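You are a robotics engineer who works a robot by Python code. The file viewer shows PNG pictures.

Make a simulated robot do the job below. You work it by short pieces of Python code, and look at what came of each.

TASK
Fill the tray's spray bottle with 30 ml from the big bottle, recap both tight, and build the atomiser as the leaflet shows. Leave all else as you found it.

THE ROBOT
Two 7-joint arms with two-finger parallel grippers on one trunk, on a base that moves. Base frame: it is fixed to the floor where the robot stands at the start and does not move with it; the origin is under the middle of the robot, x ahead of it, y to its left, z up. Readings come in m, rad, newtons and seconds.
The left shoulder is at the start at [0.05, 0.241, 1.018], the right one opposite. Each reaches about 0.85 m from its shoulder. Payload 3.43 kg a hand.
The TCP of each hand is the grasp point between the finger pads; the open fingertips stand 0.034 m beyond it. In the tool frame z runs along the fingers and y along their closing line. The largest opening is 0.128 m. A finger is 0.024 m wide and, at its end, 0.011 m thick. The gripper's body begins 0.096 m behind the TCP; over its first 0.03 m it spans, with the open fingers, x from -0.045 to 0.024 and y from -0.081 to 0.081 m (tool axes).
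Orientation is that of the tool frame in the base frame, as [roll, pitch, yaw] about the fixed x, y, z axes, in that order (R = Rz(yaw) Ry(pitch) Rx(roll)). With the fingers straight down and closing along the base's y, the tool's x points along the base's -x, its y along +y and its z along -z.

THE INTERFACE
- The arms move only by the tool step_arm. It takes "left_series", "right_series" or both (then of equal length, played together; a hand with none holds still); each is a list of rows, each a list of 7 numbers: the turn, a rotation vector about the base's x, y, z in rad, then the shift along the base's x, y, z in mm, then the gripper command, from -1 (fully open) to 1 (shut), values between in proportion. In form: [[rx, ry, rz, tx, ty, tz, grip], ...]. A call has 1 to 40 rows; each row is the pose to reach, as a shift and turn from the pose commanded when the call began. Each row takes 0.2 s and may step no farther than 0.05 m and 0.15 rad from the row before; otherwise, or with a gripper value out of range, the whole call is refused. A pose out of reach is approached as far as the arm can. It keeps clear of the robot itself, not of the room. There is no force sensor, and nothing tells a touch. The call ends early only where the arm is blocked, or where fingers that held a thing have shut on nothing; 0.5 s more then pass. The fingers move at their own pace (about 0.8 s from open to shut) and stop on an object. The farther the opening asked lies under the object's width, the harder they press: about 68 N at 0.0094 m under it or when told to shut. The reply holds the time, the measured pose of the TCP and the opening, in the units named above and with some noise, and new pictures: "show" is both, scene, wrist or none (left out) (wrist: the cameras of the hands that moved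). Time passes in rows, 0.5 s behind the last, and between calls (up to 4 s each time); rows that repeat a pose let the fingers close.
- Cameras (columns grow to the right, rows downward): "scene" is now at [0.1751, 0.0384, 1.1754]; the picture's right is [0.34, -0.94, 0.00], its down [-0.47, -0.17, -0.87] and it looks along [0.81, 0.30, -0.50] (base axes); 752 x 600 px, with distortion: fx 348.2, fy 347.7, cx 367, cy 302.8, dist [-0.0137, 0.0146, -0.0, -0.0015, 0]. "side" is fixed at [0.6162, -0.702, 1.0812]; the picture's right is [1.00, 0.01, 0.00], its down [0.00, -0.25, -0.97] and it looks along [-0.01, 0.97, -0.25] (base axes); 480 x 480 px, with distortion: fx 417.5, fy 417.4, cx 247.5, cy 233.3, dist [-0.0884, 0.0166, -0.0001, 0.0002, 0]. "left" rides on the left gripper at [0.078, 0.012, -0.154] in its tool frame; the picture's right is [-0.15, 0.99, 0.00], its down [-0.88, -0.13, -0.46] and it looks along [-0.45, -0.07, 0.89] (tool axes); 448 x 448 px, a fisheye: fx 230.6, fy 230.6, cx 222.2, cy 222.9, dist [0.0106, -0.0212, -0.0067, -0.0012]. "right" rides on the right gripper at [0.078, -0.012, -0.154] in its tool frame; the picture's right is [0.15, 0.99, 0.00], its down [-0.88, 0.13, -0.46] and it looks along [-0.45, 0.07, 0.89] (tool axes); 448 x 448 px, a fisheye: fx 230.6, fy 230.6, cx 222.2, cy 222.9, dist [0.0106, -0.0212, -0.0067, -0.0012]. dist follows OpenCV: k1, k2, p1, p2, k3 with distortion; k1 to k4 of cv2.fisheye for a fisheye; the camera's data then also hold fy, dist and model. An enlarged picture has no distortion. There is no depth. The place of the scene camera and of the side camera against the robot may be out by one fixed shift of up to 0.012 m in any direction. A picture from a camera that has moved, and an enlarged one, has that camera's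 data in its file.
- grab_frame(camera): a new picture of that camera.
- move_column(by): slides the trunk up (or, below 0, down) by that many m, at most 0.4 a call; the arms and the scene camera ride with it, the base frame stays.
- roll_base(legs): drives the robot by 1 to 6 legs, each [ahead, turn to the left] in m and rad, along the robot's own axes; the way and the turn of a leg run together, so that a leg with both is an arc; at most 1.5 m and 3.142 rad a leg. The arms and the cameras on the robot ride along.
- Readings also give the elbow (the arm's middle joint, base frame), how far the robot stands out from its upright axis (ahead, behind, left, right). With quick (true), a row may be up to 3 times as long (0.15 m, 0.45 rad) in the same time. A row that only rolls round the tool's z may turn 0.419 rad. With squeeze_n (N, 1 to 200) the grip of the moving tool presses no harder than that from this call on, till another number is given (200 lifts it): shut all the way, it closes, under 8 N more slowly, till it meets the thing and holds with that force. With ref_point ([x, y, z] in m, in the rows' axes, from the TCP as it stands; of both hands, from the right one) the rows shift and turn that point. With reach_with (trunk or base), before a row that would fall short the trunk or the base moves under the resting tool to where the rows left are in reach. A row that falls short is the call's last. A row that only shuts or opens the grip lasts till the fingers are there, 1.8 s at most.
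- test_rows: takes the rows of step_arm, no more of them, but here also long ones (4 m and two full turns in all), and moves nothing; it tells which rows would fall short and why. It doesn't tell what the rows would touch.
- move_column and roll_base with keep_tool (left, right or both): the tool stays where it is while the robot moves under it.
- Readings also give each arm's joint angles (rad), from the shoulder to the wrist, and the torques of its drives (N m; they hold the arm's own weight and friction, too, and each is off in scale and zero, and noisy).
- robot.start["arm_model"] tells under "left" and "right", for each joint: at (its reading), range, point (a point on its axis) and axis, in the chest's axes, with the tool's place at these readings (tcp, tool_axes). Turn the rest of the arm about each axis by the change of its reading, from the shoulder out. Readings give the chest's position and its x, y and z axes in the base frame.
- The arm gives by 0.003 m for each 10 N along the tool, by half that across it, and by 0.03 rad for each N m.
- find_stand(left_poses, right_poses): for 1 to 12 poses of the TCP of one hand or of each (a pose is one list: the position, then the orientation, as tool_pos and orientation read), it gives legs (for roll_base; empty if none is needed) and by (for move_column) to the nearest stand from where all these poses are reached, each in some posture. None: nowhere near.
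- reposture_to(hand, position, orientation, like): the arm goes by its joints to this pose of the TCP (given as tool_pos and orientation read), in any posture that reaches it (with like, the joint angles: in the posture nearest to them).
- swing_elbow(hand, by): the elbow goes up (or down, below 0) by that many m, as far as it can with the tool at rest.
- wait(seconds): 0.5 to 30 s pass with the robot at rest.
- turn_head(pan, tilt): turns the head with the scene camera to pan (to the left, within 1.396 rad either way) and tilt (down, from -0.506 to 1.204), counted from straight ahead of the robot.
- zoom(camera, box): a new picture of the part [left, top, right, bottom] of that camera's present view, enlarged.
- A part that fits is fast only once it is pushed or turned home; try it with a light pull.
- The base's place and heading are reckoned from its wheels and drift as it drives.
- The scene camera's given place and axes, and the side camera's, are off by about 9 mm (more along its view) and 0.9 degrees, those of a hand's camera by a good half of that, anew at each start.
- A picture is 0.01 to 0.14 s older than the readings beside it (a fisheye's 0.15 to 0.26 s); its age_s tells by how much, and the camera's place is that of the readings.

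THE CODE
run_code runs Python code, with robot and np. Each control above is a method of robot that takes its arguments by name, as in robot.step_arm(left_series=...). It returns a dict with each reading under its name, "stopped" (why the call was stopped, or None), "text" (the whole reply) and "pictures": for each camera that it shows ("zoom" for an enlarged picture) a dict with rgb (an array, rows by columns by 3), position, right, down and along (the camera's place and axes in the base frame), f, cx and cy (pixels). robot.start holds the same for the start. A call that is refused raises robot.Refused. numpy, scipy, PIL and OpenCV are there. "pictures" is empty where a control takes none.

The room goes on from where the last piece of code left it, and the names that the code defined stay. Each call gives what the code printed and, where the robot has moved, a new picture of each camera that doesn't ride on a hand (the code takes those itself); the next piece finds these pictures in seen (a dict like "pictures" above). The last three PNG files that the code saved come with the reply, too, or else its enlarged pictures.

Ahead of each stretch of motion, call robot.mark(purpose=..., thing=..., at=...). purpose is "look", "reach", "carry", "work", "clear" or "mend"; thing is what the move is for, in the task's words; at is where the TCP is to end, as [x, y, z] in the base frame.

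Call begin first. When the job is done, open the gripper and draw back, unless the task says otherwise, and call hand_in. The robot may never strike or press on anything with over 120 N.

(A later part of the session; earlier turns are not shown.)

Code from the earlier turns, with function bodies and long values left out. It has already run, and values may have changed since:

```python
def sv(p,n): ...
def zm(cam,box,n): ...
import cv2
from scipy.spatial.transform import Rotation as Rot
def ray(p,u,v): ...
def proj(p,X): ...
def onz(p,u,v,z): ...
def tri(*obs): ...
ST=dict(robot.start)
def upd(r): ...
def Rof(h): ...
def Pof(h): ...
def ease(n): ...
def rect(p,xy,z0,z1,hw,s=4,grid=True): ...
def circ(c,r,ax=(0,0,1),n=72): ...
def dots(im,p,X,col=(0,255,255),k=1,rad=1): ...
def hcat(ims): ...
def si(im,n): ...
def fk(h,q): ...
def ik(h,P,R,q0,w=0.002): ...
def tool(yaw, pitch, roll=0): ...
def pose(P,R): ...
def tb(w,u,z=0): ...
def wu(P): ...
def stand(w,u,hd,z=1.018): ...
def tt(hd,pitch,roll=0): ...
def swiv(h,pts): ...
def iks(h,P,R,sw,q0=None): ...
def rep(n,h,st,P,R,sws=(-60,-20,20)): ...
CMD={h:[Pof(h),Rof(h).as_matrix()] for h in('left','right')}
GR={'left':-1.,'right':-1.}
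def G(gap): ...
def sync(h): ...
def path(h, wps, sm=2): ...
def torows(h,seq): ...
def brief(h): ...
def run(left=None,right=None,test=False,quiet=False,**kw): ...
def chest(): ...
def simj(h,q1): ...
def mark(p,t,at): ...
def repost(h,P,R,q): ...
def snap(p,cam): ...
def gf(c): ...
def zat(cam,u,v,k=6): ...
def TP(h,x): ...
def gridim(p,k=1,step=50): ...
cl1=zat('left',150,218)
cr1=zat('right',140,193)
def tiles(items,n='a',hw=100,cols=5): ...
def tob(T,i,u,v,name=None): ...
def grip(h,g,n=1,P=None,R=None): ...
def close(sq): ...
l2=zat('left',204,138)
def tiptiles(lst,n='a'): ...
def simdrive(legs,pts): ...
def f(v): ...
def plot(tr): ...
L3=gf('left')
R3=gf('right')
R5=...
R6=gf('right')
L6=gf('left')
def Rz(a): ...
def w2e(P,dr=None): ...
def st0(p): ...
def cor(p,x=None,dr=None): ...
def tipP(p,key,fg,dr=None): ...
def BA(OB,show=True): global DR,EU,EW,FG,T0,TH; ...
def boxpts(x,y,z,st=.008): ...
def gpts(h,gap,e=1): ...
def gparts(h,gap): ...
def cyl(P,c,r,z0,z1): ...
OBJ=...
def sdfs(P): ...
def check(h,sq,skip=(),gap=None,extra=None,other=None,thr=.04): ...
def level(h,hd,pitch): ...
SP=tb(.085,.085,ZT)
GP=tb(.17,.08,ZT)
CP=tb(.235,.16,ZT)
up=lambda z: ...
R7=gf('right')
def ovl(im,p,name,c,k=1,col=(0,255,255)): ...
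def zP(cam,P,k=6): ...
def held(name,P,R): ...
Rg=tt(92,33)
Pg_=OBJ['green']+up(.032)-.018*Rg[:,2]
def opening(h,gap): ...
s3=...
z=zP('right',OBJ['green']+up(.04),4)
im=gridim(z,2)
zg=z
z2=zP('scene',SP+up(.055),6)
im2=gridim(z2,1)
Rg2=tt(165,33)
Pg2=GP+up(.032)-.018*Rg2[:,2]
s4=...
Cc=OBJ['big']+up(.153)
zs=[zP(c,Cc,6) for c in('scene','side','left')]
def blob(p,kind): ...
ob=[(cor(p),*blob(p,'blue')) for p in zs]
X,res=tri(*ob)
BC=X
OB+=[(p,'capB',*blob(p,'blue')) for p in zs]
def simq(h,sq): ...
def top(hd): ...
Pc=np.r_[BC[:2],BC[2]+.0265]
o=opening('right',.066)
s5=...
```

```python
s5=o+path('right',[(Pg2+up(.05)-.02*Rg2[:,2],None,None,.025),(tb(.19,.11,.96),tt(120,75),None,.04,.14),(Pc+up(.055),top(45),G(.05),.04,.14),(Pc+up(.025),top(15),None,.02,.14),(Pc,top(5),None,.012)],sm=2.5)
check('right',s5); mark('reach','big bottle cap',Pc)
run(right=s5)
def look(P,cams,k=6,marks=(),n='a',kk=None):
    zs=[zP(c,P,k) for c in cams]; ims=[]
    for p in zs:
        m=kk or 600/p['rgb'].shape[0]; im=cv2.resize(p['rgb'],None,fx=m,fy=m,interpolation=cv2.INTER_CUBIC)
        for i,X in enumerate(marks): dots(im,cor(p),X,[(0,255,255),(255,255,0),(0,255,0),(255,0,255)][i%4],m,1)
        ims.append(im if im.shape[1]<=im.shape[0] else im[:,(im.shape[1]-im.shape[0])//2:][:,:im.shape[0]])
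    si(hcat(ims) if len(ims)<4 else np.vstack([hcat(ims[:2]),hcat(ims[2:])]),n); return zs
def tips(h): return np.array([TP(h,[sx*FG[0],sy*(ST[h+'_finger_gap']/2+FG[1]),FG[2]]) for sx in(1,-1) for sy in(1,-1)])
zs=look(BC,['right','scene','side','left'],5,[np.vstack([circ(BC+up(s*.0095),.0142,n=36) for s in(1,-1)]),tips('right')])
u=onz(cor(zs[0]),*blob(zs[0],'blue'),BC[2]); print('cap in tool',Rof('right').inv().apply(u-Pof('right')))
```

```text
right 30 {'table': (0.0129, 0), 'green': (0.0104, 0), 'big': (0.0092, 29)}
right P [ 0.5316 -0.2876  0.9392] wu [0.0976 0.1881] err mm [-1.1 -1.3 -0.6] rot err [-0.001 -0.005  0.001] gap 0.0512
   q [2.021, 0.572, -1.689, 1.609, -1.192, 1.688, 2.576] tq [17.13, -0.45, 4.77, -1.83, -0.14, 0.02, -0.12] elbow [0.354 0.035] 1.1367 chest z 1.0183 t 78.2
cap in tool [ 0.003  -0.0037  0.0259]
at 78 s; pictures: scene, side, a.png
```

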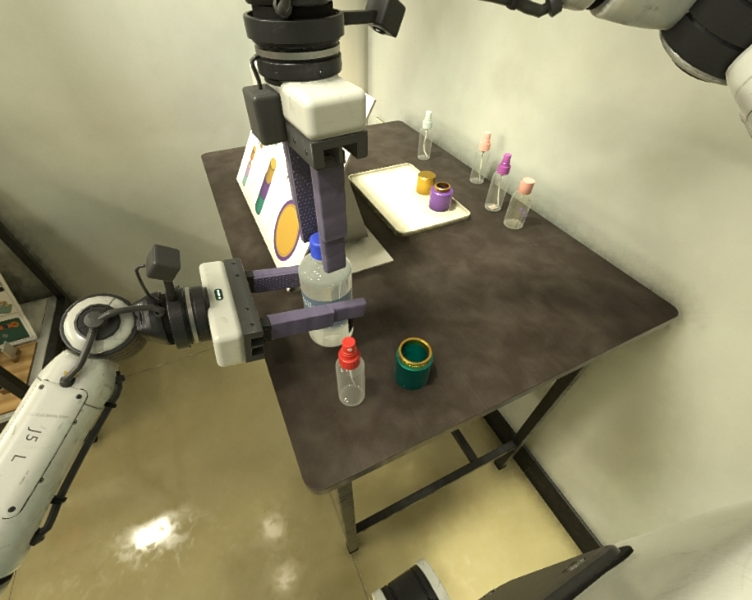

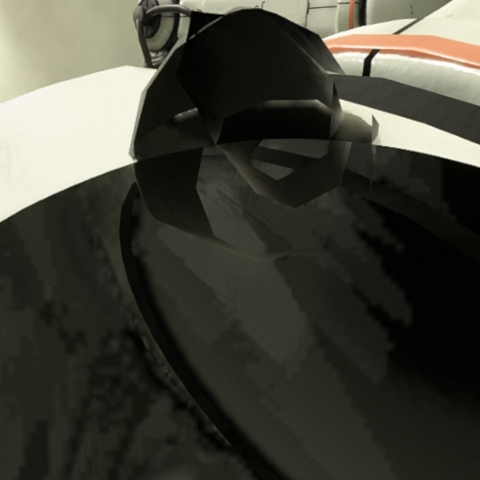

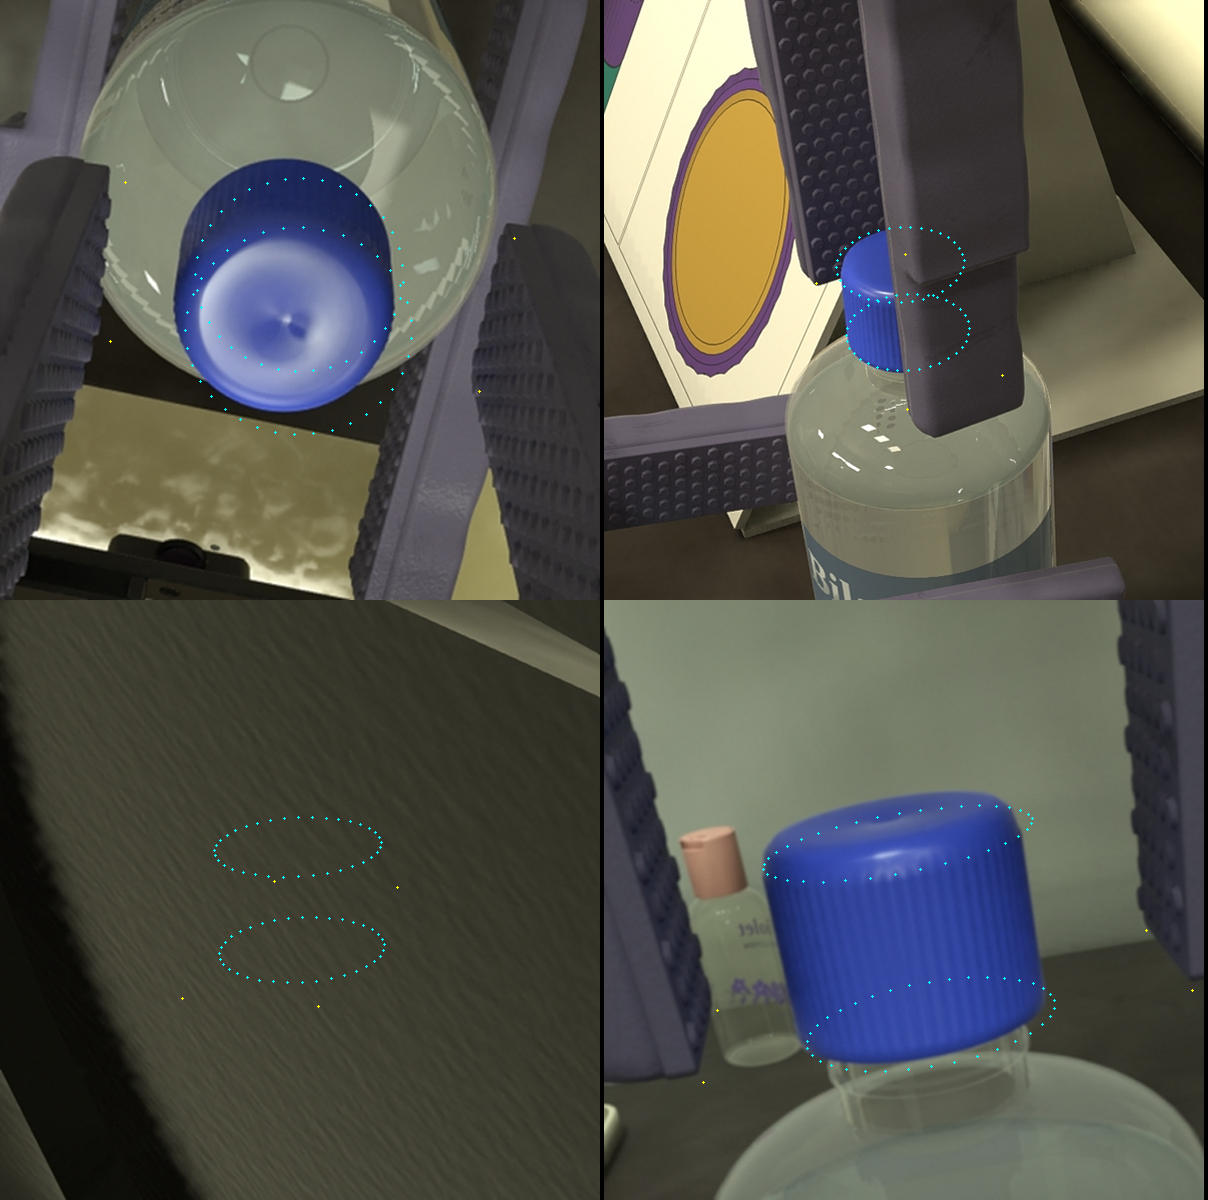

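```python
def intool(p):
    P,R=p['T'][p['cam']]; return R.T@(p['position']-P),R.T@p['along'],R.T@p['right']
for n,p in dict(cr1=cr1,R3=R3,R5=R5,R6=R6,R7=R7,zg=zg,now=zs[0],cl1=cl1,l2=l2,L3=L3,L6=L6,nowl=zs[3]).items(): print(n,*intool(p),p['odo'])
R8=gf('right')
for a,b in((R3,R6),(R6,R7),(R7,R8)):
    g=lambda p:cv2.Laplacian(cv2.GaussianBlur(cv2.cvtColor(p['rgb'],cv2.COLOR_RGB2GRAY).astype(np.float32),(0,0),1),cv2.CV_32F)[350:396,180:280]
    print(cv2.phaseCorrelate(g(a),g(b)))
for i in range(3): p=gf('right'); print(p['position'],Pof('right'),ST['right_orientation'])
```

```text
cr1 [ 0.0761 -0.0103 -0.1522] [-0.4507  0.0667  0.8901] [0.1468 0.9892 0.0002] [0.0041, -0.0006, -0.003]
R3 [ 0.0752 -0.0121 -0.1532] [-0.4502  0.0681  0.8903] [ 0.1436  0.9897 -0.0032] [0.0041, -0.0006, -0.003]
R5 [ 0.0765 -0.0112 -0.1534] [-0.4488  0.0681  0.891 ] [ 0.1475  0.9891 -0.0013] [0.2023, -0.8836, -0.251]
R6 [ 0.0763 -0.0104 -0.1538] [-0.4503  0.0665  0.8904] [0.1466 0.9892 0.0003] [0.3224, -0.7251, 1.431]
R7 [ 0.0768 -0.0122 -0.1528] [-0.4515  0.0674  0.8897] [ 0.1462  0.9893 -0.0007] [0.3224, -0.7251, 1.431]
zg [ 0.0781 -0.0127 -0.1523] [-0.4497  0.0667  0.8907] [ 0.1452  0.9895 -0.0007] [0.3224, -0.7251, 1.431]
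now [ 0.0782 -0.012  -0.1526] [-0.4512  0.0666  0.89  ] [0.1477 0.9889 0.0009] [0.3224, -0.7251, 1.431]
cl1 [ 0.0767  0.0123 -0.1544] [-0.4503 -0.0672  0.8904] [-0.147   0.9891  0.0005] [0.0041, -0.0006, -0.003]
l2 [ 0.076   0.0152 -0.1547] [-0.4518 -0.0693  0.8895] [-0.1468  0.9892  0.0025] [0.0041, -0.0006, -0.003]
L3 [ 0.0792  0.012  -0.1541] [-0.4505 -0.0659  0.8903] [-0.1458  0.9894 -0.0006] [0.0041, -0.0006, -0.003]
L6 [ 0.0783  0.0122 -0.1552] [-0.4506 -0.0677  0.8902] [-0.145   0.9895  0.002 ] [0.3224, -0.7251, 1.431]
nowl [ 0.079   0.0134 -0.1543] [-0.4498 -0.0681  0.8904] [-0.1467  0.9892  0.0015] [0.3224, -0.7251, 1.431]
((0.24170754509000858, -0.059248369760464215), 0.6818281332651774)
((-0.10701824924830561, -0.04672714659029609), 0.8825333801905314)
((-0.09983027756728546, 0.15399867335580808), 0.650147928794225)
[ 0.6099 -0.2839  1.0922] [ 0.5316 -0.2876  0.9392] [3.141, -0.005, -0.108]
[ 0.6099 -0.2839  1.0922] [ 0.5316 -0.2876  0.9392] [3.141, -0.005, -0.108]
[ 0.6099 -0.2839  1.0922] [ 0.5316 -0.2876  0.9392] [3.141, -0.005, -0.108]
at 78 s; pictures: none, as the robot has not moved
```

```python
def ortho(r,a):
    a=np.array(a)/np.linalg.norm(a); r=np.array(r)-a*(a@np.array(r)); r/=np.linalg.norm(r); return np.stack([r,np.cross(a,r),a],1)
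NOM={'right':(np.array([.0770,-.0116,-.1532]),ortho([.1466,.9892,0],[-.4505,.0668,.8903])),'left':(np.array([.0778,.0125,-.1543]),ortho([-.1466,.9892,0],[-.4505,-.0668,.8903]))}
def tie(p):
    c=p.get('cam')
    if c in NOM and 'T' in p and not p.get('tied'):
        P,R=p['T'][c]; n,A=NOM[c]; R2=np.stack([p['right'],p['down'],p['along']],1)@A.T; R=Rot.from_matrix([R,R2]).mean().as_matrix(); P=(P+p['position']-R@n)/2
        p['T']=dict(p['T']); p['T'][c]=(P,R); p['position']=P+R@n; p['right'],p['down'],p['along']=(R@A).T; p['tied']=True
    return p
snap0=snap
def snap(p,cam): return tie(snap0(p,cam))
for o in OB: tie(o[0])
for p in zs+[zg]: tie(p)
k=448/600
OB+=[(zs[0],('right',1,-1),108*k,166*k),(zs[0],('right',1,1),499*k,224*k),(zs[0],'capB',*blob(zs[0],'blue')),(zs[3],('right',-1,-1),(699-604)*k,(1073-600)*k),(zs[3],('right',-1,1),(1191-604)*k,(976-600)*k)]
XP=BA(OB)
BC=XP['capB']
def rel(p,X): P,R=p['T'][p['cam']]; return R.T@(X-P)
u=onz(cor(zs[0]),*blob(zs[0],'blue'),BC[2]); print('cap in tool',rel(zs[0],u), 'cmd-cap',CMD['right'][0]-BC)
```

```text
scene [-0.004  -0.0051 -0.0055 -0.008  -0.0072 -0.0126  0.0002  0.0011 -0.0004]
side [ 0.0037  0.0005 -0.0066 -0.0068 -0.0017 -0.0001 -0.0011  0.0006 -0.0011]
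left [-0.0017 -0.0016 -0.0088  0.0014  0.0078  0.0046 -0.0019 -0.      0.0005]
right [ 0.0017  0.0019  0.0012 -0.0061  0.004  -0.0009 -0.0003 -0.0007 -0.001 ]
fg [0.0116 0.0007 0.0338] dr [-0.0226  0.0104  0.0259]
[0.4 0.3 0.7 0.2 0.8 0.4 0.5 0.6 0.2 0.1 0.4 0.4 0.1 0.3 0.2 0.2 0.1 0.1
 0.3 0.5 0.1 0.4 0.1 0.2 0.2 0.3 0.4 0.3 0.4 0.5 0.8 0.3 0.6 0.6 0.9 1.8
 0.7 0.4 0.3 0.5 0.3 0.6 0.1 0.1 0.4 0.1 0.7 0.2 0.6 0.2 0.1 0.4 0.1 0.2
 0.1 0.2 0.1 0.1 0.4 0.4 0.6 1.  2.1 0.3 0.2 0.7]
BL [0.5922 0.2326 0.7635] [0.056  0.7088]
BR [ 0.5178 -0.1791  0.7626] [0.0638 0.2904]
TL [0.7382 0.2057 1.0228] [0.2045 0.711 ]
TR [ 0.6651 -0.2052  1.0226] [0.2134 0.2938]
cap [0.7256 0.2843 0.912 ] [0.1767 0.7857]
cap2 [0.7281 0.285  0.9107] [0.179  0.7868]
capB [ 0.5335 -0.2857  0.9122] [0.1002 0.189 ]
goldtop [ 0.916  -0.0629  0.7992] [0.4315 0.4825]
gtop [0.8369 0.0068 0.8154] [0.3403 0.5354]
pR [ 0.5202 -0.1796  0.7572] [0.0663 0.2905]
ptop [ 0.8963 -0.1312  0.8095] [0.4256 0.4117]
pump0 [ 0.8447 -0.0505  0.8717] [0.3591 0.4807]
cap in tool [ 0.0011 -0.0017  0.0267] cmd-cap [-0.0008 -0.0006  0.0276]
at 78 s; pictures: none, as the robot has not moved
```

```python
def screw(h,ang,dz,w=.3,g=None):
    P,R=CMD[h]; n=max(2,int(np.ceil(abs(ang)/w))+2); v=np.minimum(1,np.minimum(np.arange(1,n+1)/3,np.arange(n,0,-1)/2)); s=np.cumsum(v)/v.sum()
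    return [(P+up(dz*t),Rz(ang*t)@R,GR[h] if g is None else g) for t in s]
Pc=CMD['right'][0]+CMD['right'][1]@[.001,-.0013,0.001]
mark('work','big bottle cap',Pc)
run(right=[(Pc,CMD['right'][1],G(.04)),(Pc,CMD['right'][1],1.)],squeeze_n=60)
Lb=gf('left'); CAP0=(Pc.copy(),CMD['right'][1].copy())
sq=screw('right',5.2,.0024)
try: run(right=sq)
except robot.Refused as e: print('refused',e)
brief('left')
zs=look(BC,['left','scene'],5,[np.vstack([circ(BC+up(s*.0095),.0142,n=36) for s in(1,-1)])]); si(hcat([Lb['rgb'],gf('left')['rgb'],gf('right')['rgb']]),'b')
```

```text
right P [ 0.5329 -0.2858  0.9385] wu [0.0996 0.1888] err mm [-0.9 -0.7 -0.3] rot err [-0.003 -0.003  0.003] gap 0.0275
   q [2.018, 0.572, -1.691, 1.602, -1.196, 1.686, 2.566] tq [16.96, -1.0, 4.38, -1.75, -0.25, -0.02, -0.08] elbow [0.355 0.036] 1.134 chest z 1.0183 t 79.5
right P [ 0.534  -0.2848  0.9408] wu [0.1005 0.19  ] err mm [ 0.2  0.3 -0.4] rot err [-0.003  0.002  0.003] gap 0.027
   q [1.861, 0.574, -1.466, 1.597, -1.312, 1.822, -2.592] tq [19.6, -0.5, 5.08, -0.94, 0.3, 0.55, -0.05] elbow [0.353 0.05 ] 1.0997 chest z 1.0181 t 84.0
left P [ 0.5348 -0.2852  0.838 ] wu [0.1014 0.1898] err mm [0.2 0.9 0.7] rot err [ 0.001 -0.001 -0.009] gap 0.0634
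   q [0.712, 0.138, -0.73, 1.468, -1.449, 1.016, -1.033] tq [12.52, -1.15, 5.36, 4.67, 0.82, -0.93, 0.08] elbow [-0.308 -0.038] 0.7951 chest z 1.0181 t 84.0
at 84 s; pictures: scene, side, a.png, b.png
```

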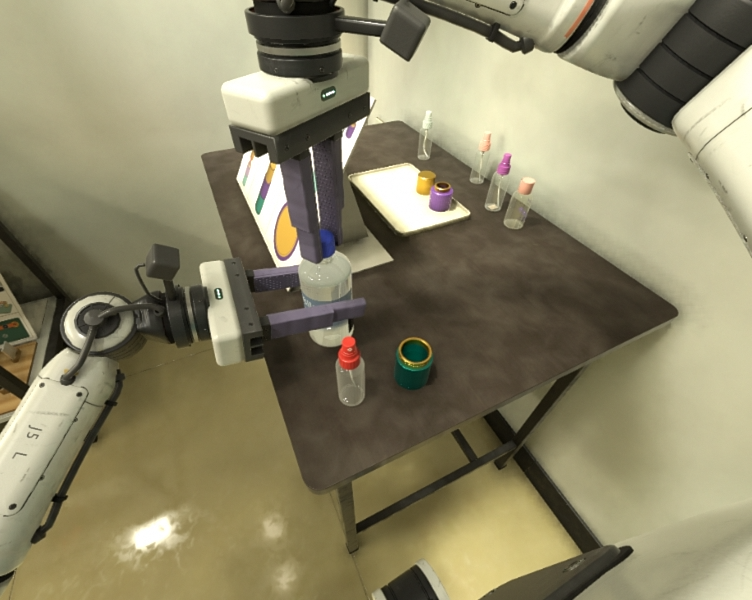

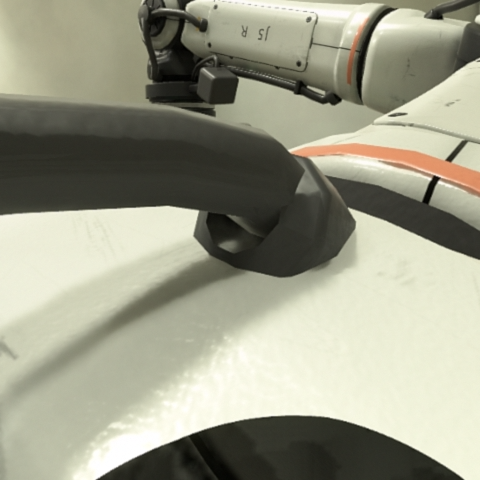

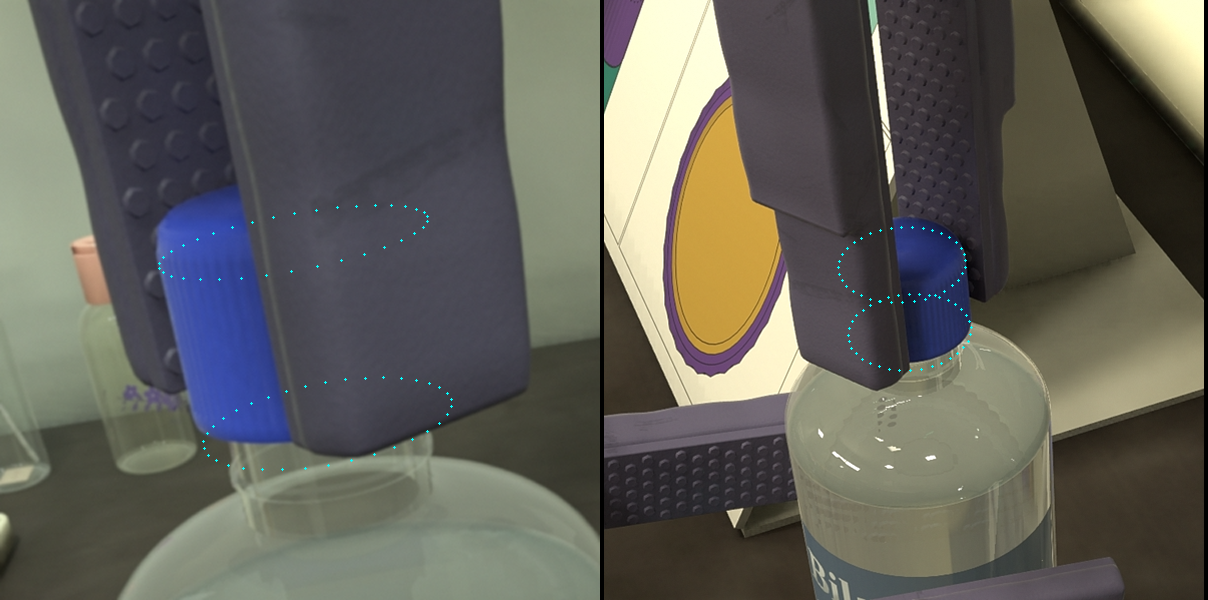

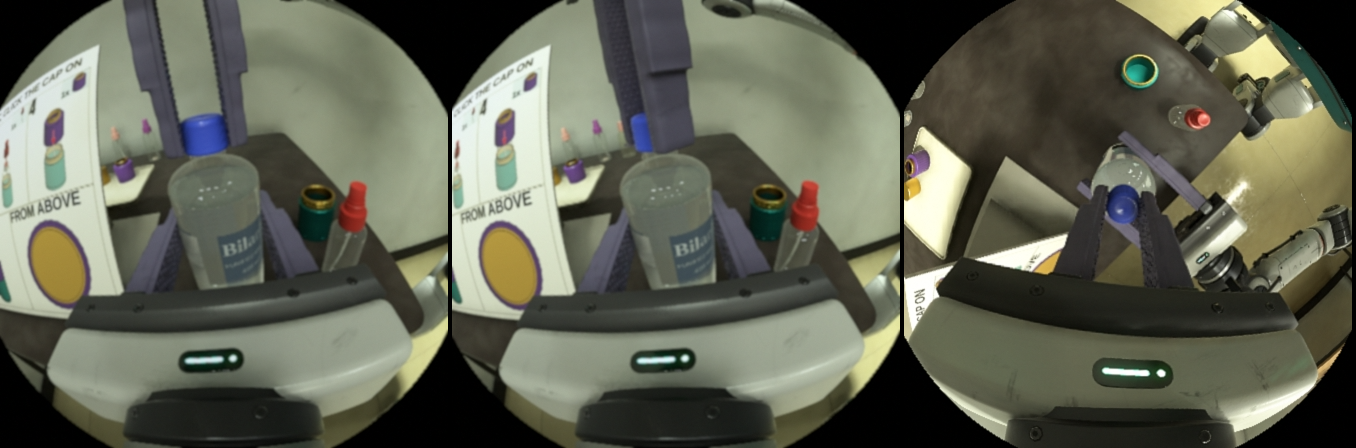

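```python
def fixz(cam,u,v,k=6): return zat(cam,u,v,k)
a=zat('left',205,145)
run(right=[(CMD['right'][0]+up(.0025),CMD['right'][1],1.)]); brief('left')
b=zat('left',205,145); si(hcat([a['rgb'],b['rgb']]),'a')
```

```text
right P [ 0.5346 -0.2856  0.9415] wu [0.1012 0.1894] err mm [ 0.8 -0.5 -2.2] rot err [-0.003  0.002  0.003] gap 0.027
   q [1.862, 0.574, -1.464, 1.593, -1.311, 1.824, -2.594] tq [21.68, 0.81, 5.9, -0.81, 0.18, 0.86, -0.08] elbow [0.351 0.05 ] 1.0969 chest z 1.0182 t 84.4
left P [ 0.5356 -0.2857  0.8412] wu [0.1022 0.1895] err mm [1.  0.4 3.9] rot err [ 0.002  0.001 -0.009] gap 0.0634
   q [0.716, 0.138, -0.73, 1.47, -1.449, 1.016, -1.03] tq [11.86, -0.65, 4.59, 3.43, 0.32, -0.6, 0.13] elbow [-0.305 -0.037] 0.7986 chest z 1.0182 t 84.4
at 84 s; pictures: scene, side, a.png
```

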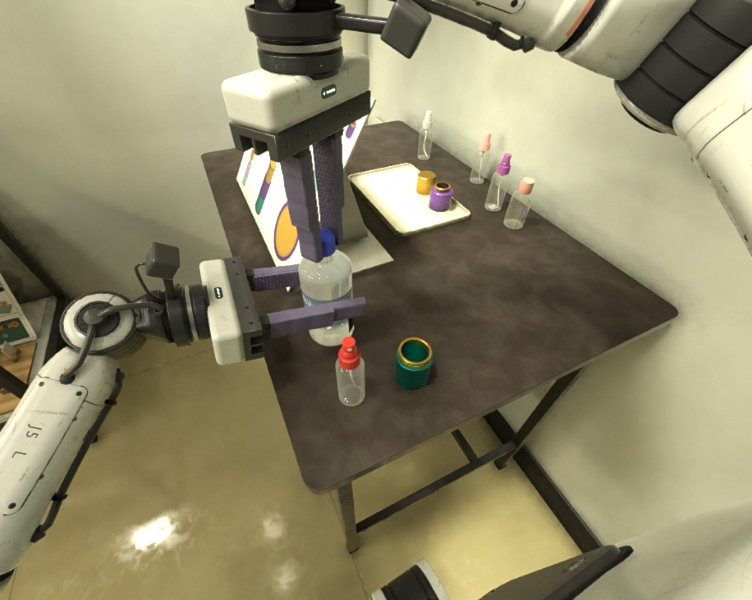

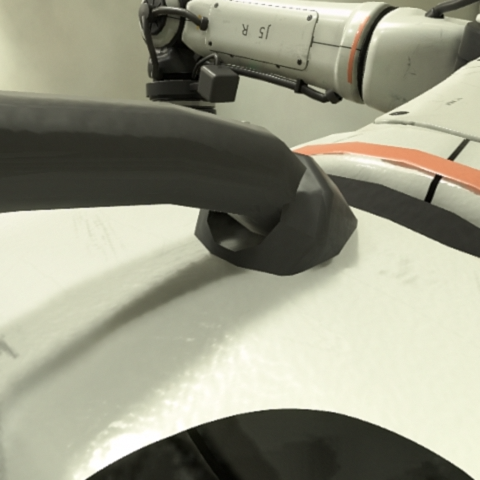

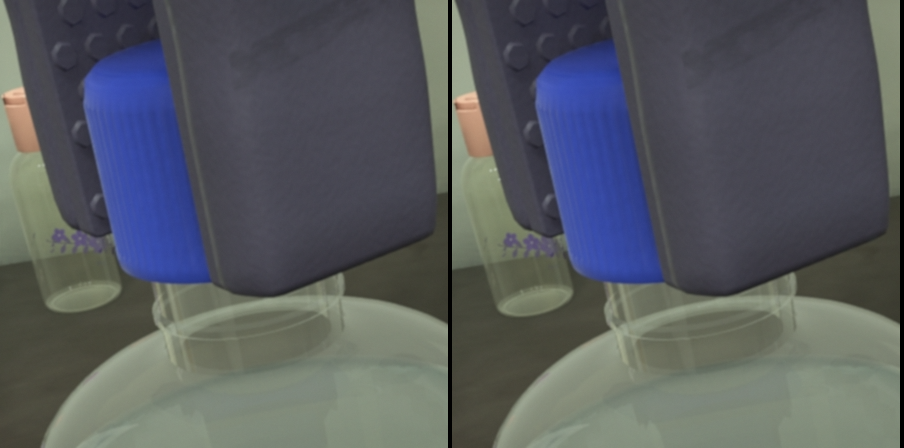

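```python
def chain(h,*parts):
    # parts: callables that build rows from the current CMD; returns one sequence
    keep=[CMD[h][0].copy(),CMD[h][1].copy()],GR[h]; out=[]
    for f in parts:
        s=f(); out+=s; CMD[h]=[s[-1][0],s[-1][1]]; GR[h]=s[-1][2]
    CMD[h],GR[h]=keep; return out
R_='right'; L_='left'
sq=chain(R_,lambda:[(CMD[R_][0]-up(.0025),CMD[R_][1],1.)],lambda:grip(R_,G(.042)),lambda:screw(R_,-5.3,0,.38),lambda:grip(R_,1.))
run(right=sq)
run(right=screw(R_,5.3,.0045)); brief('left')
b=zat('left',205,145); si(hcat([a['rgb'],b['rgb']]),'a')
```

```text
right P [ 0.5337 -0.2862  0.9425] wu [0.1005 0.1886] err mm [-0.1 -1.1  1.3] rot err [-0.     0.001 -0.002] gap 0.0274
   q [2.33, 0.483, -2.128, 1.599, -0.913, 1.44, 2.527] tq [16.46, -1.3, 3.83, -2.18, 0.18, 0.02, 0.02] elbow [ 0.333 -0.002] 1.2069 chest z 1.0183 t 90.3
right P [ 0.5336 -0.2869  0.9459] wu [0.1005 0.1879] err mm [-0.2 -1.8  0.2] rot err [0.    0.002 0.004] gap 0.0274
   q [1.878, 0.578, -1.475, 1.599, -1.299, 1.82, -2.59] tq [16.94, -0.15, 5.1, -0.94, 0.0, 0.18, -0.08] elbow [0.354 0.047] 1.1023 chest z 1.0186 t 94.7
left P [ 0.5348 -0.2859  0.8383] wu [0.1015 0.1891] err mm [0.2 0.2 1. ] rot err [ 0.    -0.003  0.002] gap 0.0634
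   q [0.707, 0.141, -0.731, 1.478, -1.456, 1.005, -1.025] tq [14.29, -3.48, 5.64, 5.64, 1.34, -1.01, 0.13] elbow [-0.306 -0.038] 0.7934 chest z 1.0186 t 94.7
at 95 s; pictures: scene, side, a.png
```

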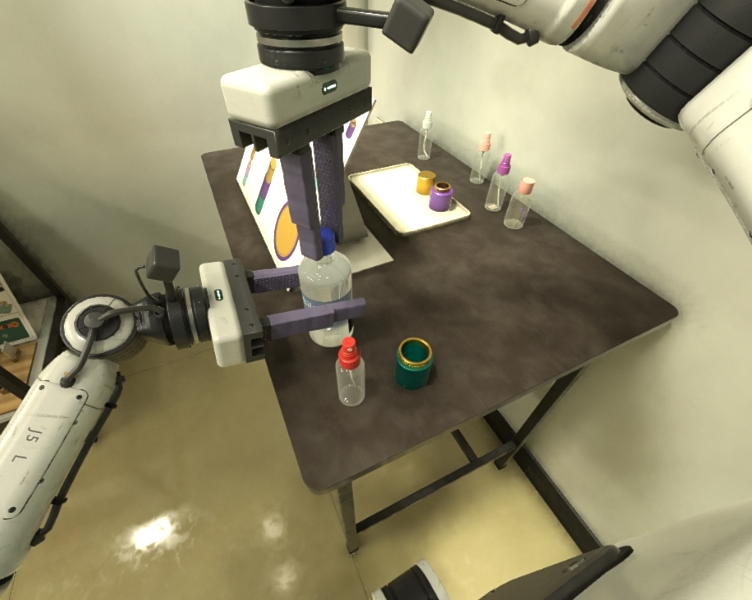

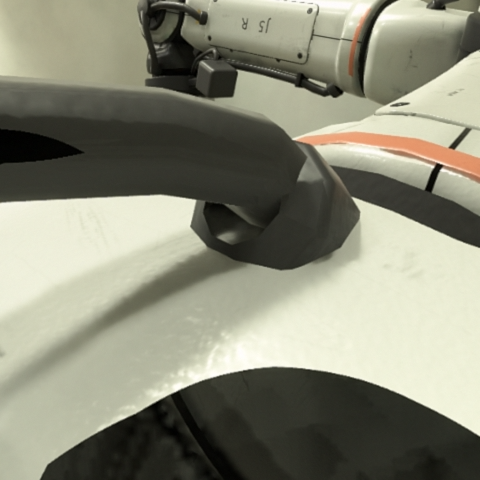

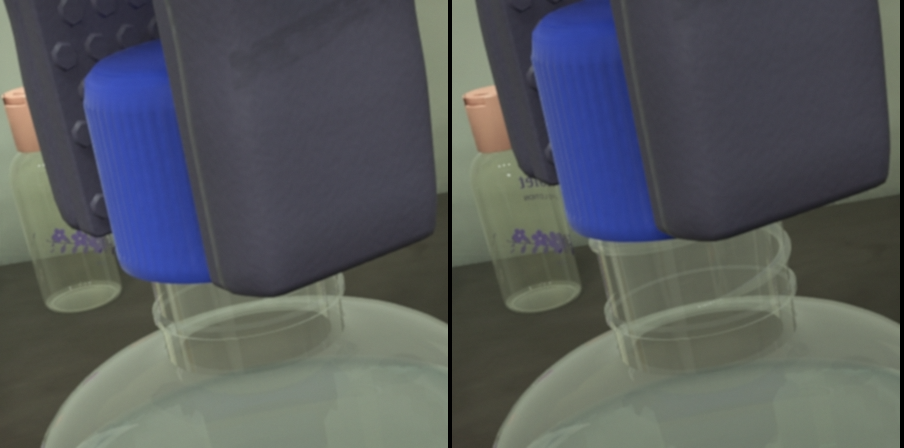

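```python
mark('carry','big bottle cap',CP+up(.036))
run(right=path(R_,[(CMD[R_][0]+up(.005),None,None,.005)],sm=1),quiet=True)
if Pof('left')[2]-CMD['left'][0][2]<.003:
    run(right=path(R_,[(CMD[R_][0]+up(.022),None,None,.012)],sm=1.5))
brief('left')
zs=look(BC+up(.012),['left','scene'],4,[tips('right')])
si(hcat([rect(cor(p),BC,.87,.97,.04,7) for p in zs]),'b')
```

```text
right P [ 0.5337 -0.2863  0.9727] wu [0.1005 0.1885] err mm [-0.1 -1.2 -0. ] rot err [ 0.001  0.003 -0.004] gap 0.0274
   q [1.932, 0.557, -1.471, 1.545, -1.26, 1.859, -2.604] tq [18.22, -1.05, 4.95, -0.79, -0.11, 0.0, 0.0] elbow [0.351 0.044] 1.1161 chest z 1.0193 t 96.5
left P [ 0.5348 -0.2859  0.8382] wu [0.1015 0.1891] err mm [0.2 0.2 0.9] rot err [-0.002 -0.002  0.   ] gap 0.0634
   q [0.705, 0.141, -0.731, 1.475, -1.456, 1.005, -1.026] tq [13.71, -3.73, 5.45, 6.3, 1.4, -0.96, 0.05] elbow [-0.305 -0.039] 0.7933 chest z 1.0193 t 96.5
at 97 s; pictures: scene, side, a.png, b.png
```

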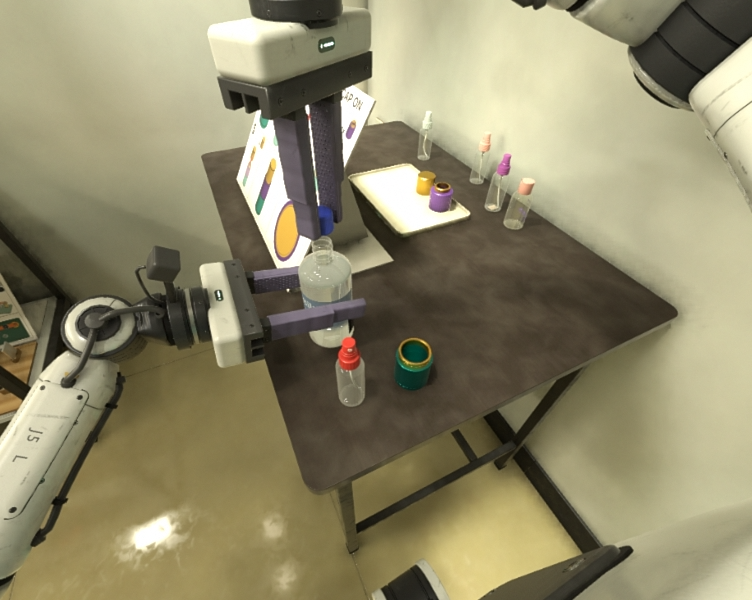

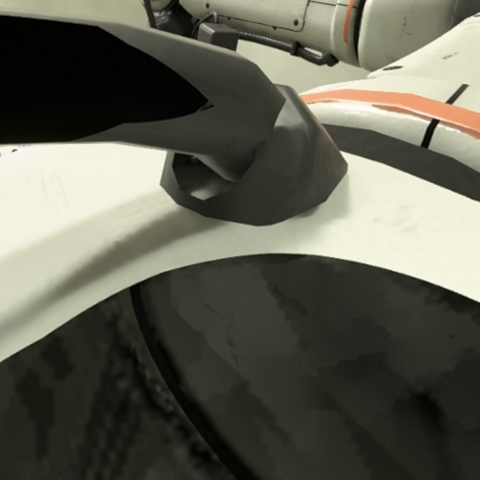

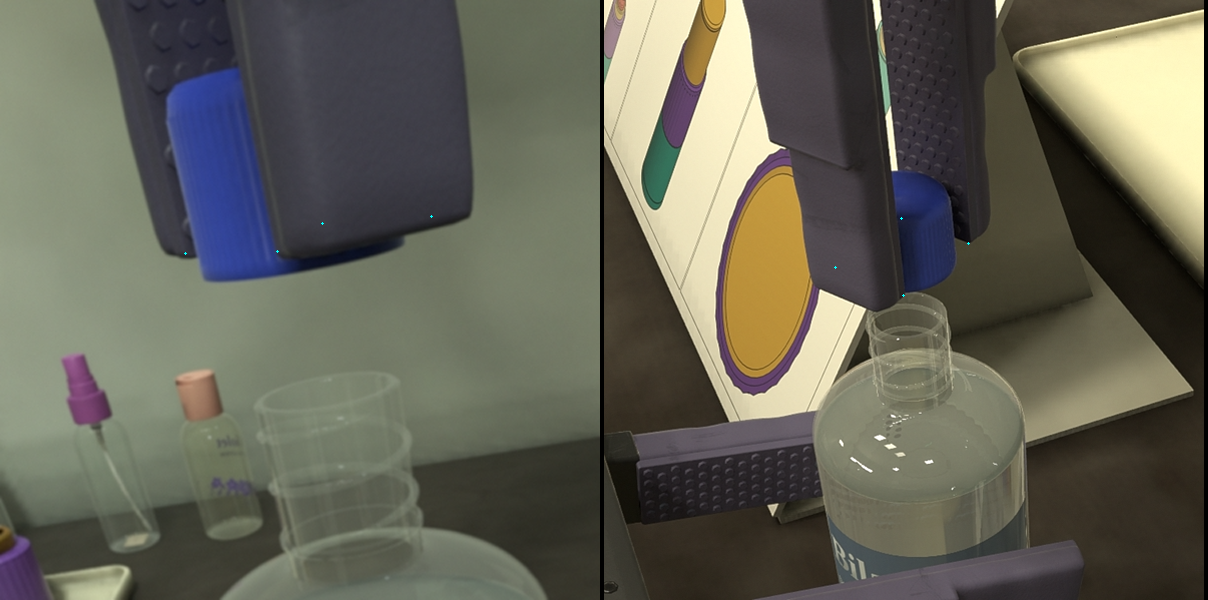

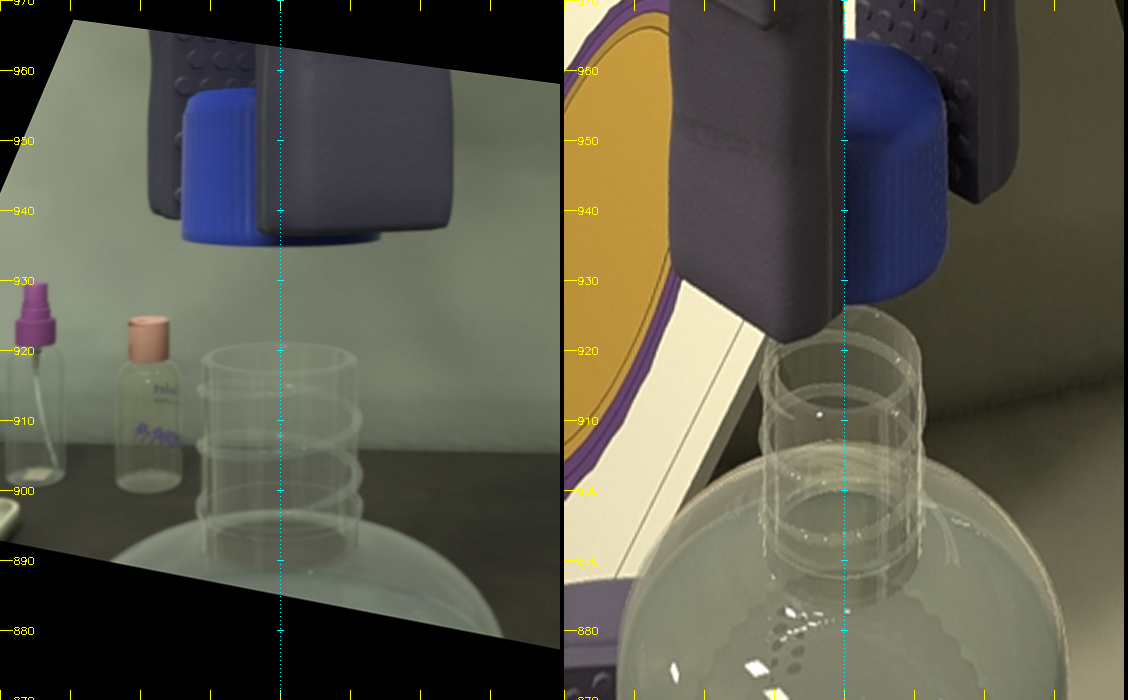

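```python
def axisfit(*obs):
    A=[];b=[]
    for p,u,v in obs:
        o,d=ray(cor(p),u,v); n=np.array([d[1],-d[0]]); n/=np.linalg.norm(n); A.append(n); b.append(n@o[:2])
    x=np.linalg.lstsq(np.array(A),np.array(b),rcond=None)[0]; print('axis',wu(x),'res mm',np.round((np.array(A)@x-b)*1e3,1)); return x
ZT=0.758
zs=look(SP+up(.07),['left','scene','right'],4)
xy=axisfit(*[(p,*blob(p,'red')) for p in zs]); SP=np.r_[xy,ZT]; OBJ['spray']=SP.copy(); OBJ['big']=np.r_[BC[:2],ZT]
si(hcat([rect(cor(p),SP,ZT-.03,ZT+.125,.03,5) for p in zs[:2]]),'b')
CP=tb(.235,.165,ZT); Pcp=CP+up(.0367)
hd0=5+np.degrees(5.2)
sr=path(R_,[(tb(.2,.17,.96),top(hd0-35),None,.04,.14),(Pcp+up(.03),top(hd0-85),None,.035,.14),(Pcp+up(.005),top(hd0-95),None,.012,.14),(Pcp,None,None,.004)],sm=2.5)
RS=tt(0,10); PLs=SP+up(.04)-.012*RS[:,2]; PLb=CMD[L_][0]-up(.002)
sl=chain(L_,lambda:path(L_,[(PLb,None,None,.002)],sm=1))
check(R_,sr,gap=.028,skip=['big'])
```

```text
axis [0.0872 0.0831] res mm [0. 0. 0.]
right 17 {'table': (0.0027, 16), 'leaflet': (0.0397, 15)}
at 97 s; pictures: a.png, b.png
```

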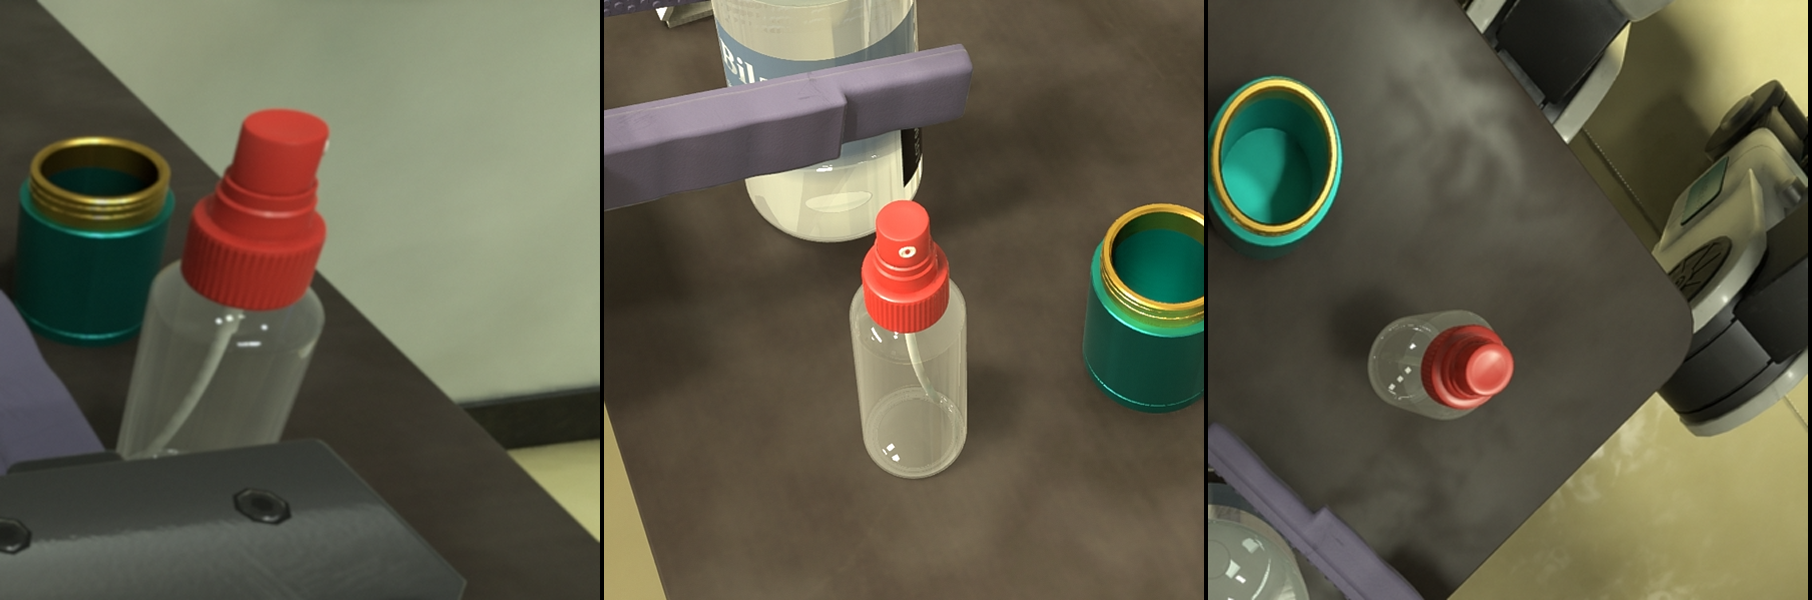

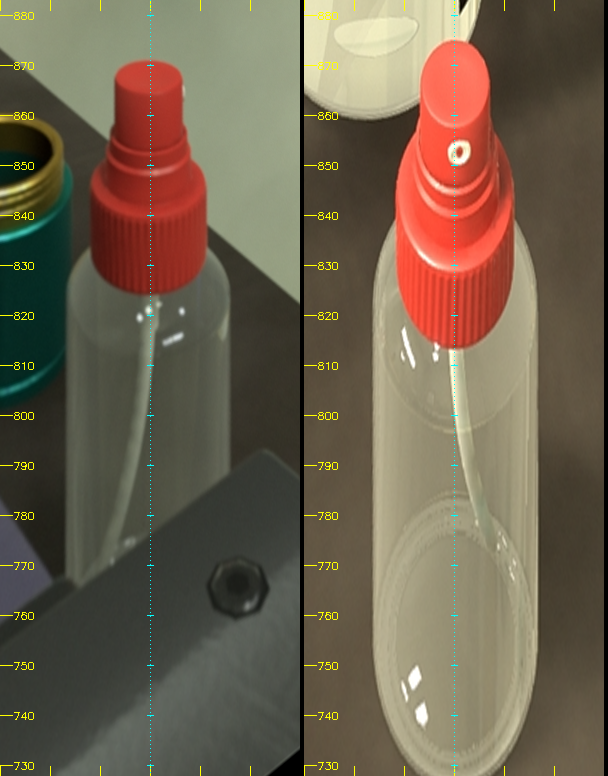

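```python
mark('carry','big bottle cap',Pcp)
run(right=sr,left=sl)
zs=look(CP+up(.01),['scene','right'],6,[circ(CP,.0142,n=36)])
```

```text
left P [ 0.5344 -0.2855  0.8376] wu [0.101  0.1894] err mm [-0.2  0.6  2.3] rot err [-0.002 -0.001  0.002] gap 0.0634
   q [0.703, 0.143, -0.731, 1.478, -1.454, 1.005, -1.028] tq [12.63, -2.39, 4.35, 5.3, 0.87, -0.58, 0.0] elbow [-0.306 -0.04 ] 0.7891 chest z 1.0176 t 100.2
right P [ 0.6603 -0.3374  0.7963] wu [0.2347 0.1632] err mm [-0.7 -1.7  1.6] rot err [ 0.002  0.    -0.003] gap 0.0274
   q [1.787, 1.031, -1.792, 1.911, -1.478, 1.499, -1.133] tq [14.08, -1.37, 4.7, -0.08, -0.1, -0.09, -0.14] elbow [ 0.465 -0.031] 1.051 chest z 1.0176 t 100.2
at 100 s; pictures: scene, side, a.png
```

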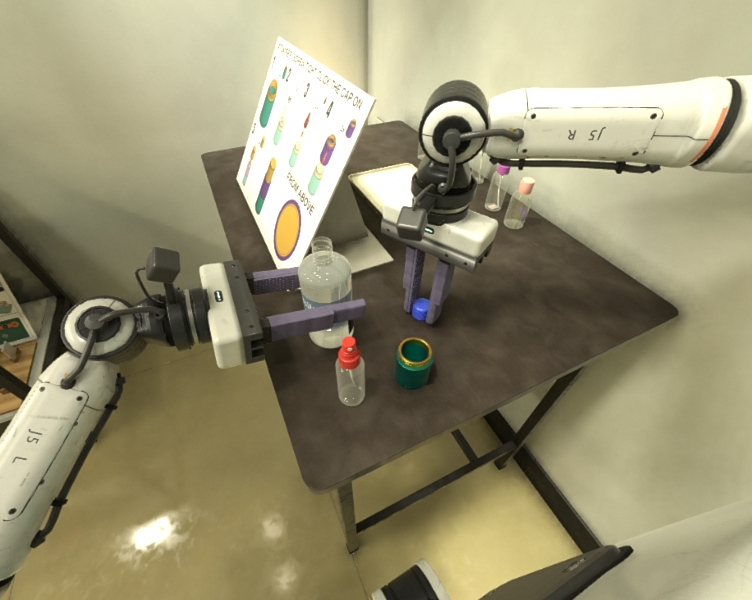

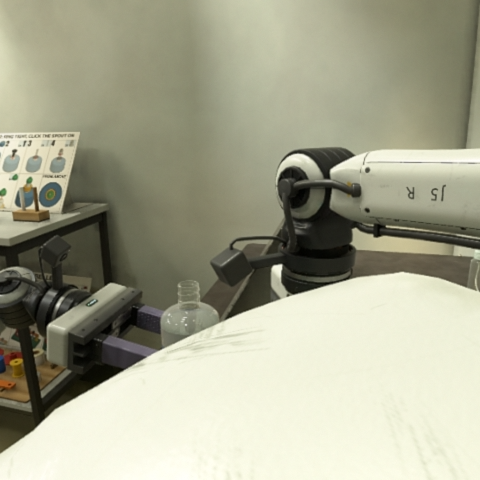

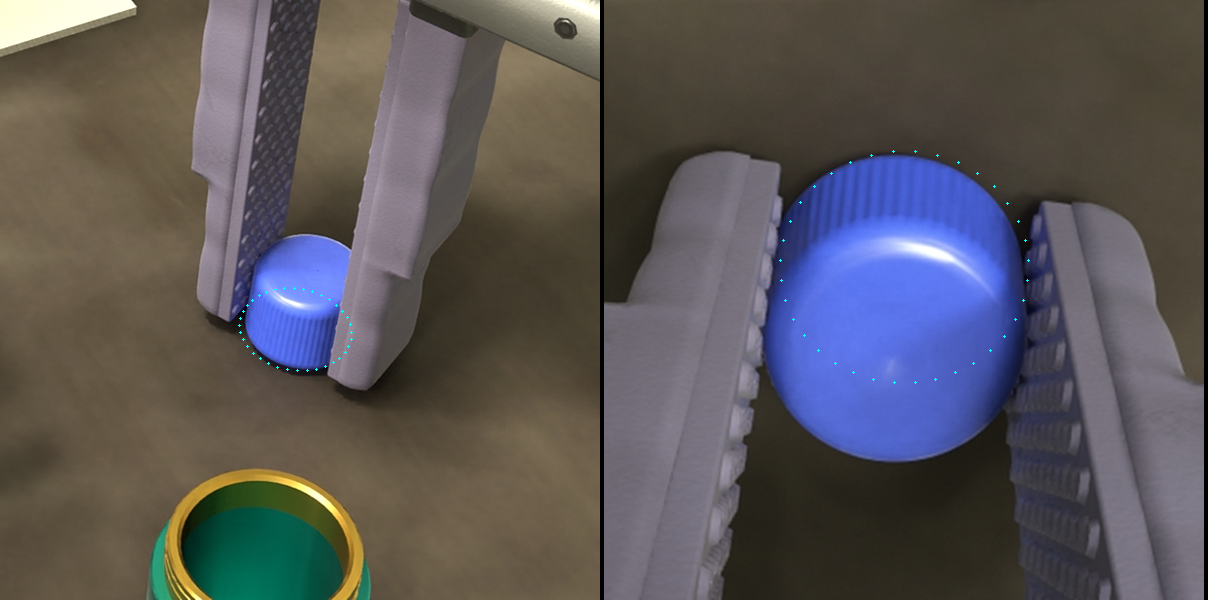

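```python
OBJ['blue']=CP+[-.0005,-.0012,0]
Pp=SP+up(.1095)
gl,gr=GR[L_],GR[R_]
sl=chain(L_,lambda:grip(L_,G(.088)),lambda:path(L_,[(tb(.012,.189,.84),None,None,.025),(tb(.0,.10,.815),None,G(.06),.035),(PLs-.05*RS[:,2],None,G(.056),.025),(PLs,None,None,.018)],sm=2))
sr=chain(R_,lambda:grip(R_,G(.046)),lambda:path(R_,[(Pcp+up(.035),None,None,.02),(tb(.19,.11,.93),top(hd0-150),None,.035,.145),(Pp+up(.06),top(hd0-215),None,.03,.145)],sm=2),lambda:screw(R_,np.radians(25-(hd0-215)),0,.36),lambda:path(R_,[(Pp,None,G(.044),.015)]))
check(L_,sl,other=sr); check(R_,sr,other=sl); simq(R_,sr); simq(L_,sl); run(left=sl,right=sr,test=True)
```

```text
left 14 {'leaflet': (0.0382, 0), 'spray': (0.0117, 13), 'big': (0.0119, 1), 'table': (0.0244, 13)}
right 32 {'table': (0.0027, 0), 'leaflet': (0.0397, 0), 'blue': (0.0075, 0), 'green': (0.0359, 6), 'spray': (0.0067, 31), 'big': (0.036, 30), 'otherhand': (0.0191, 31)}
q [ 2.19  0.63 -1.97  2.09 -1.13  1.34  2.5 ] 0.0
q [ 0.4   0.31 -0.74  1.88 -1.59  0.94 -0.94] 0.0
32 right hand would fall short: row 26, 27, 28, 29, 30, 31, 32 (row 26: joint 6, 7 at its end (1 is at the shoulder); short by 0.002 m and 0.576 rad; another posture of the arm reaches the last pose; with reach_with the robot looks for a place from which the rows are in reach)
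at 100 s; pictures: scene, side
```

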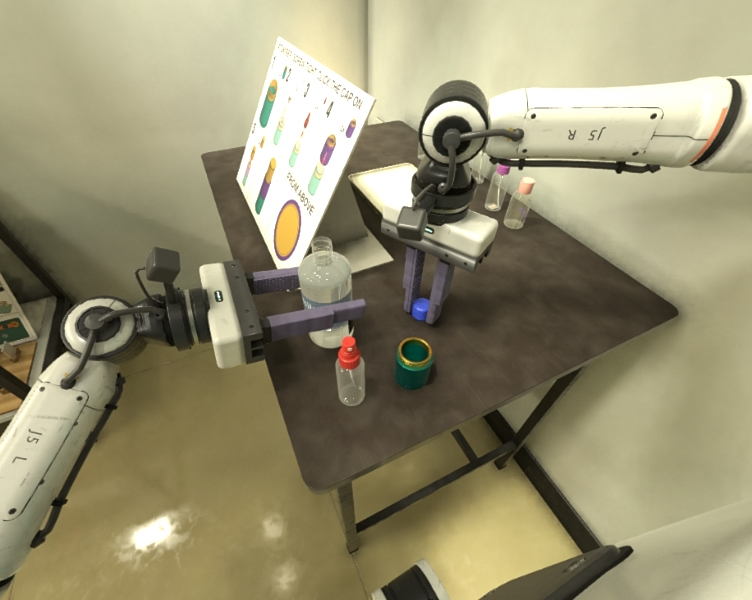

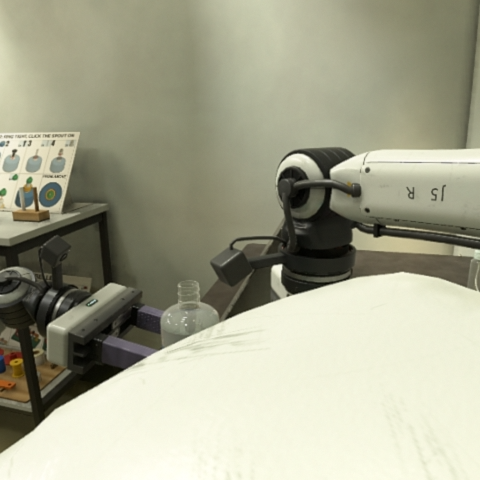

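```python
def torows(h,seq):
    P,R=CMD[h]; out=[]; last=np.zeros(3)
    for p,r,g in seq:
        v=Rot.from_matrix(r@R.T).as_rotvec(); a=np.linalg.norm(v)
        if a>1e-6: v=min((v,v*(1-2*np.pi/a)),key=lambda x:np.linalg.norm(x-last))
        last=v; out.append([float(x) for x in np.r_[v,(p-P)*1000,g]])
    return out
run(left=sl,right=sr,test=True)
```

```text
32 every row is in reach
at 100 s; pictures: scene, side
```

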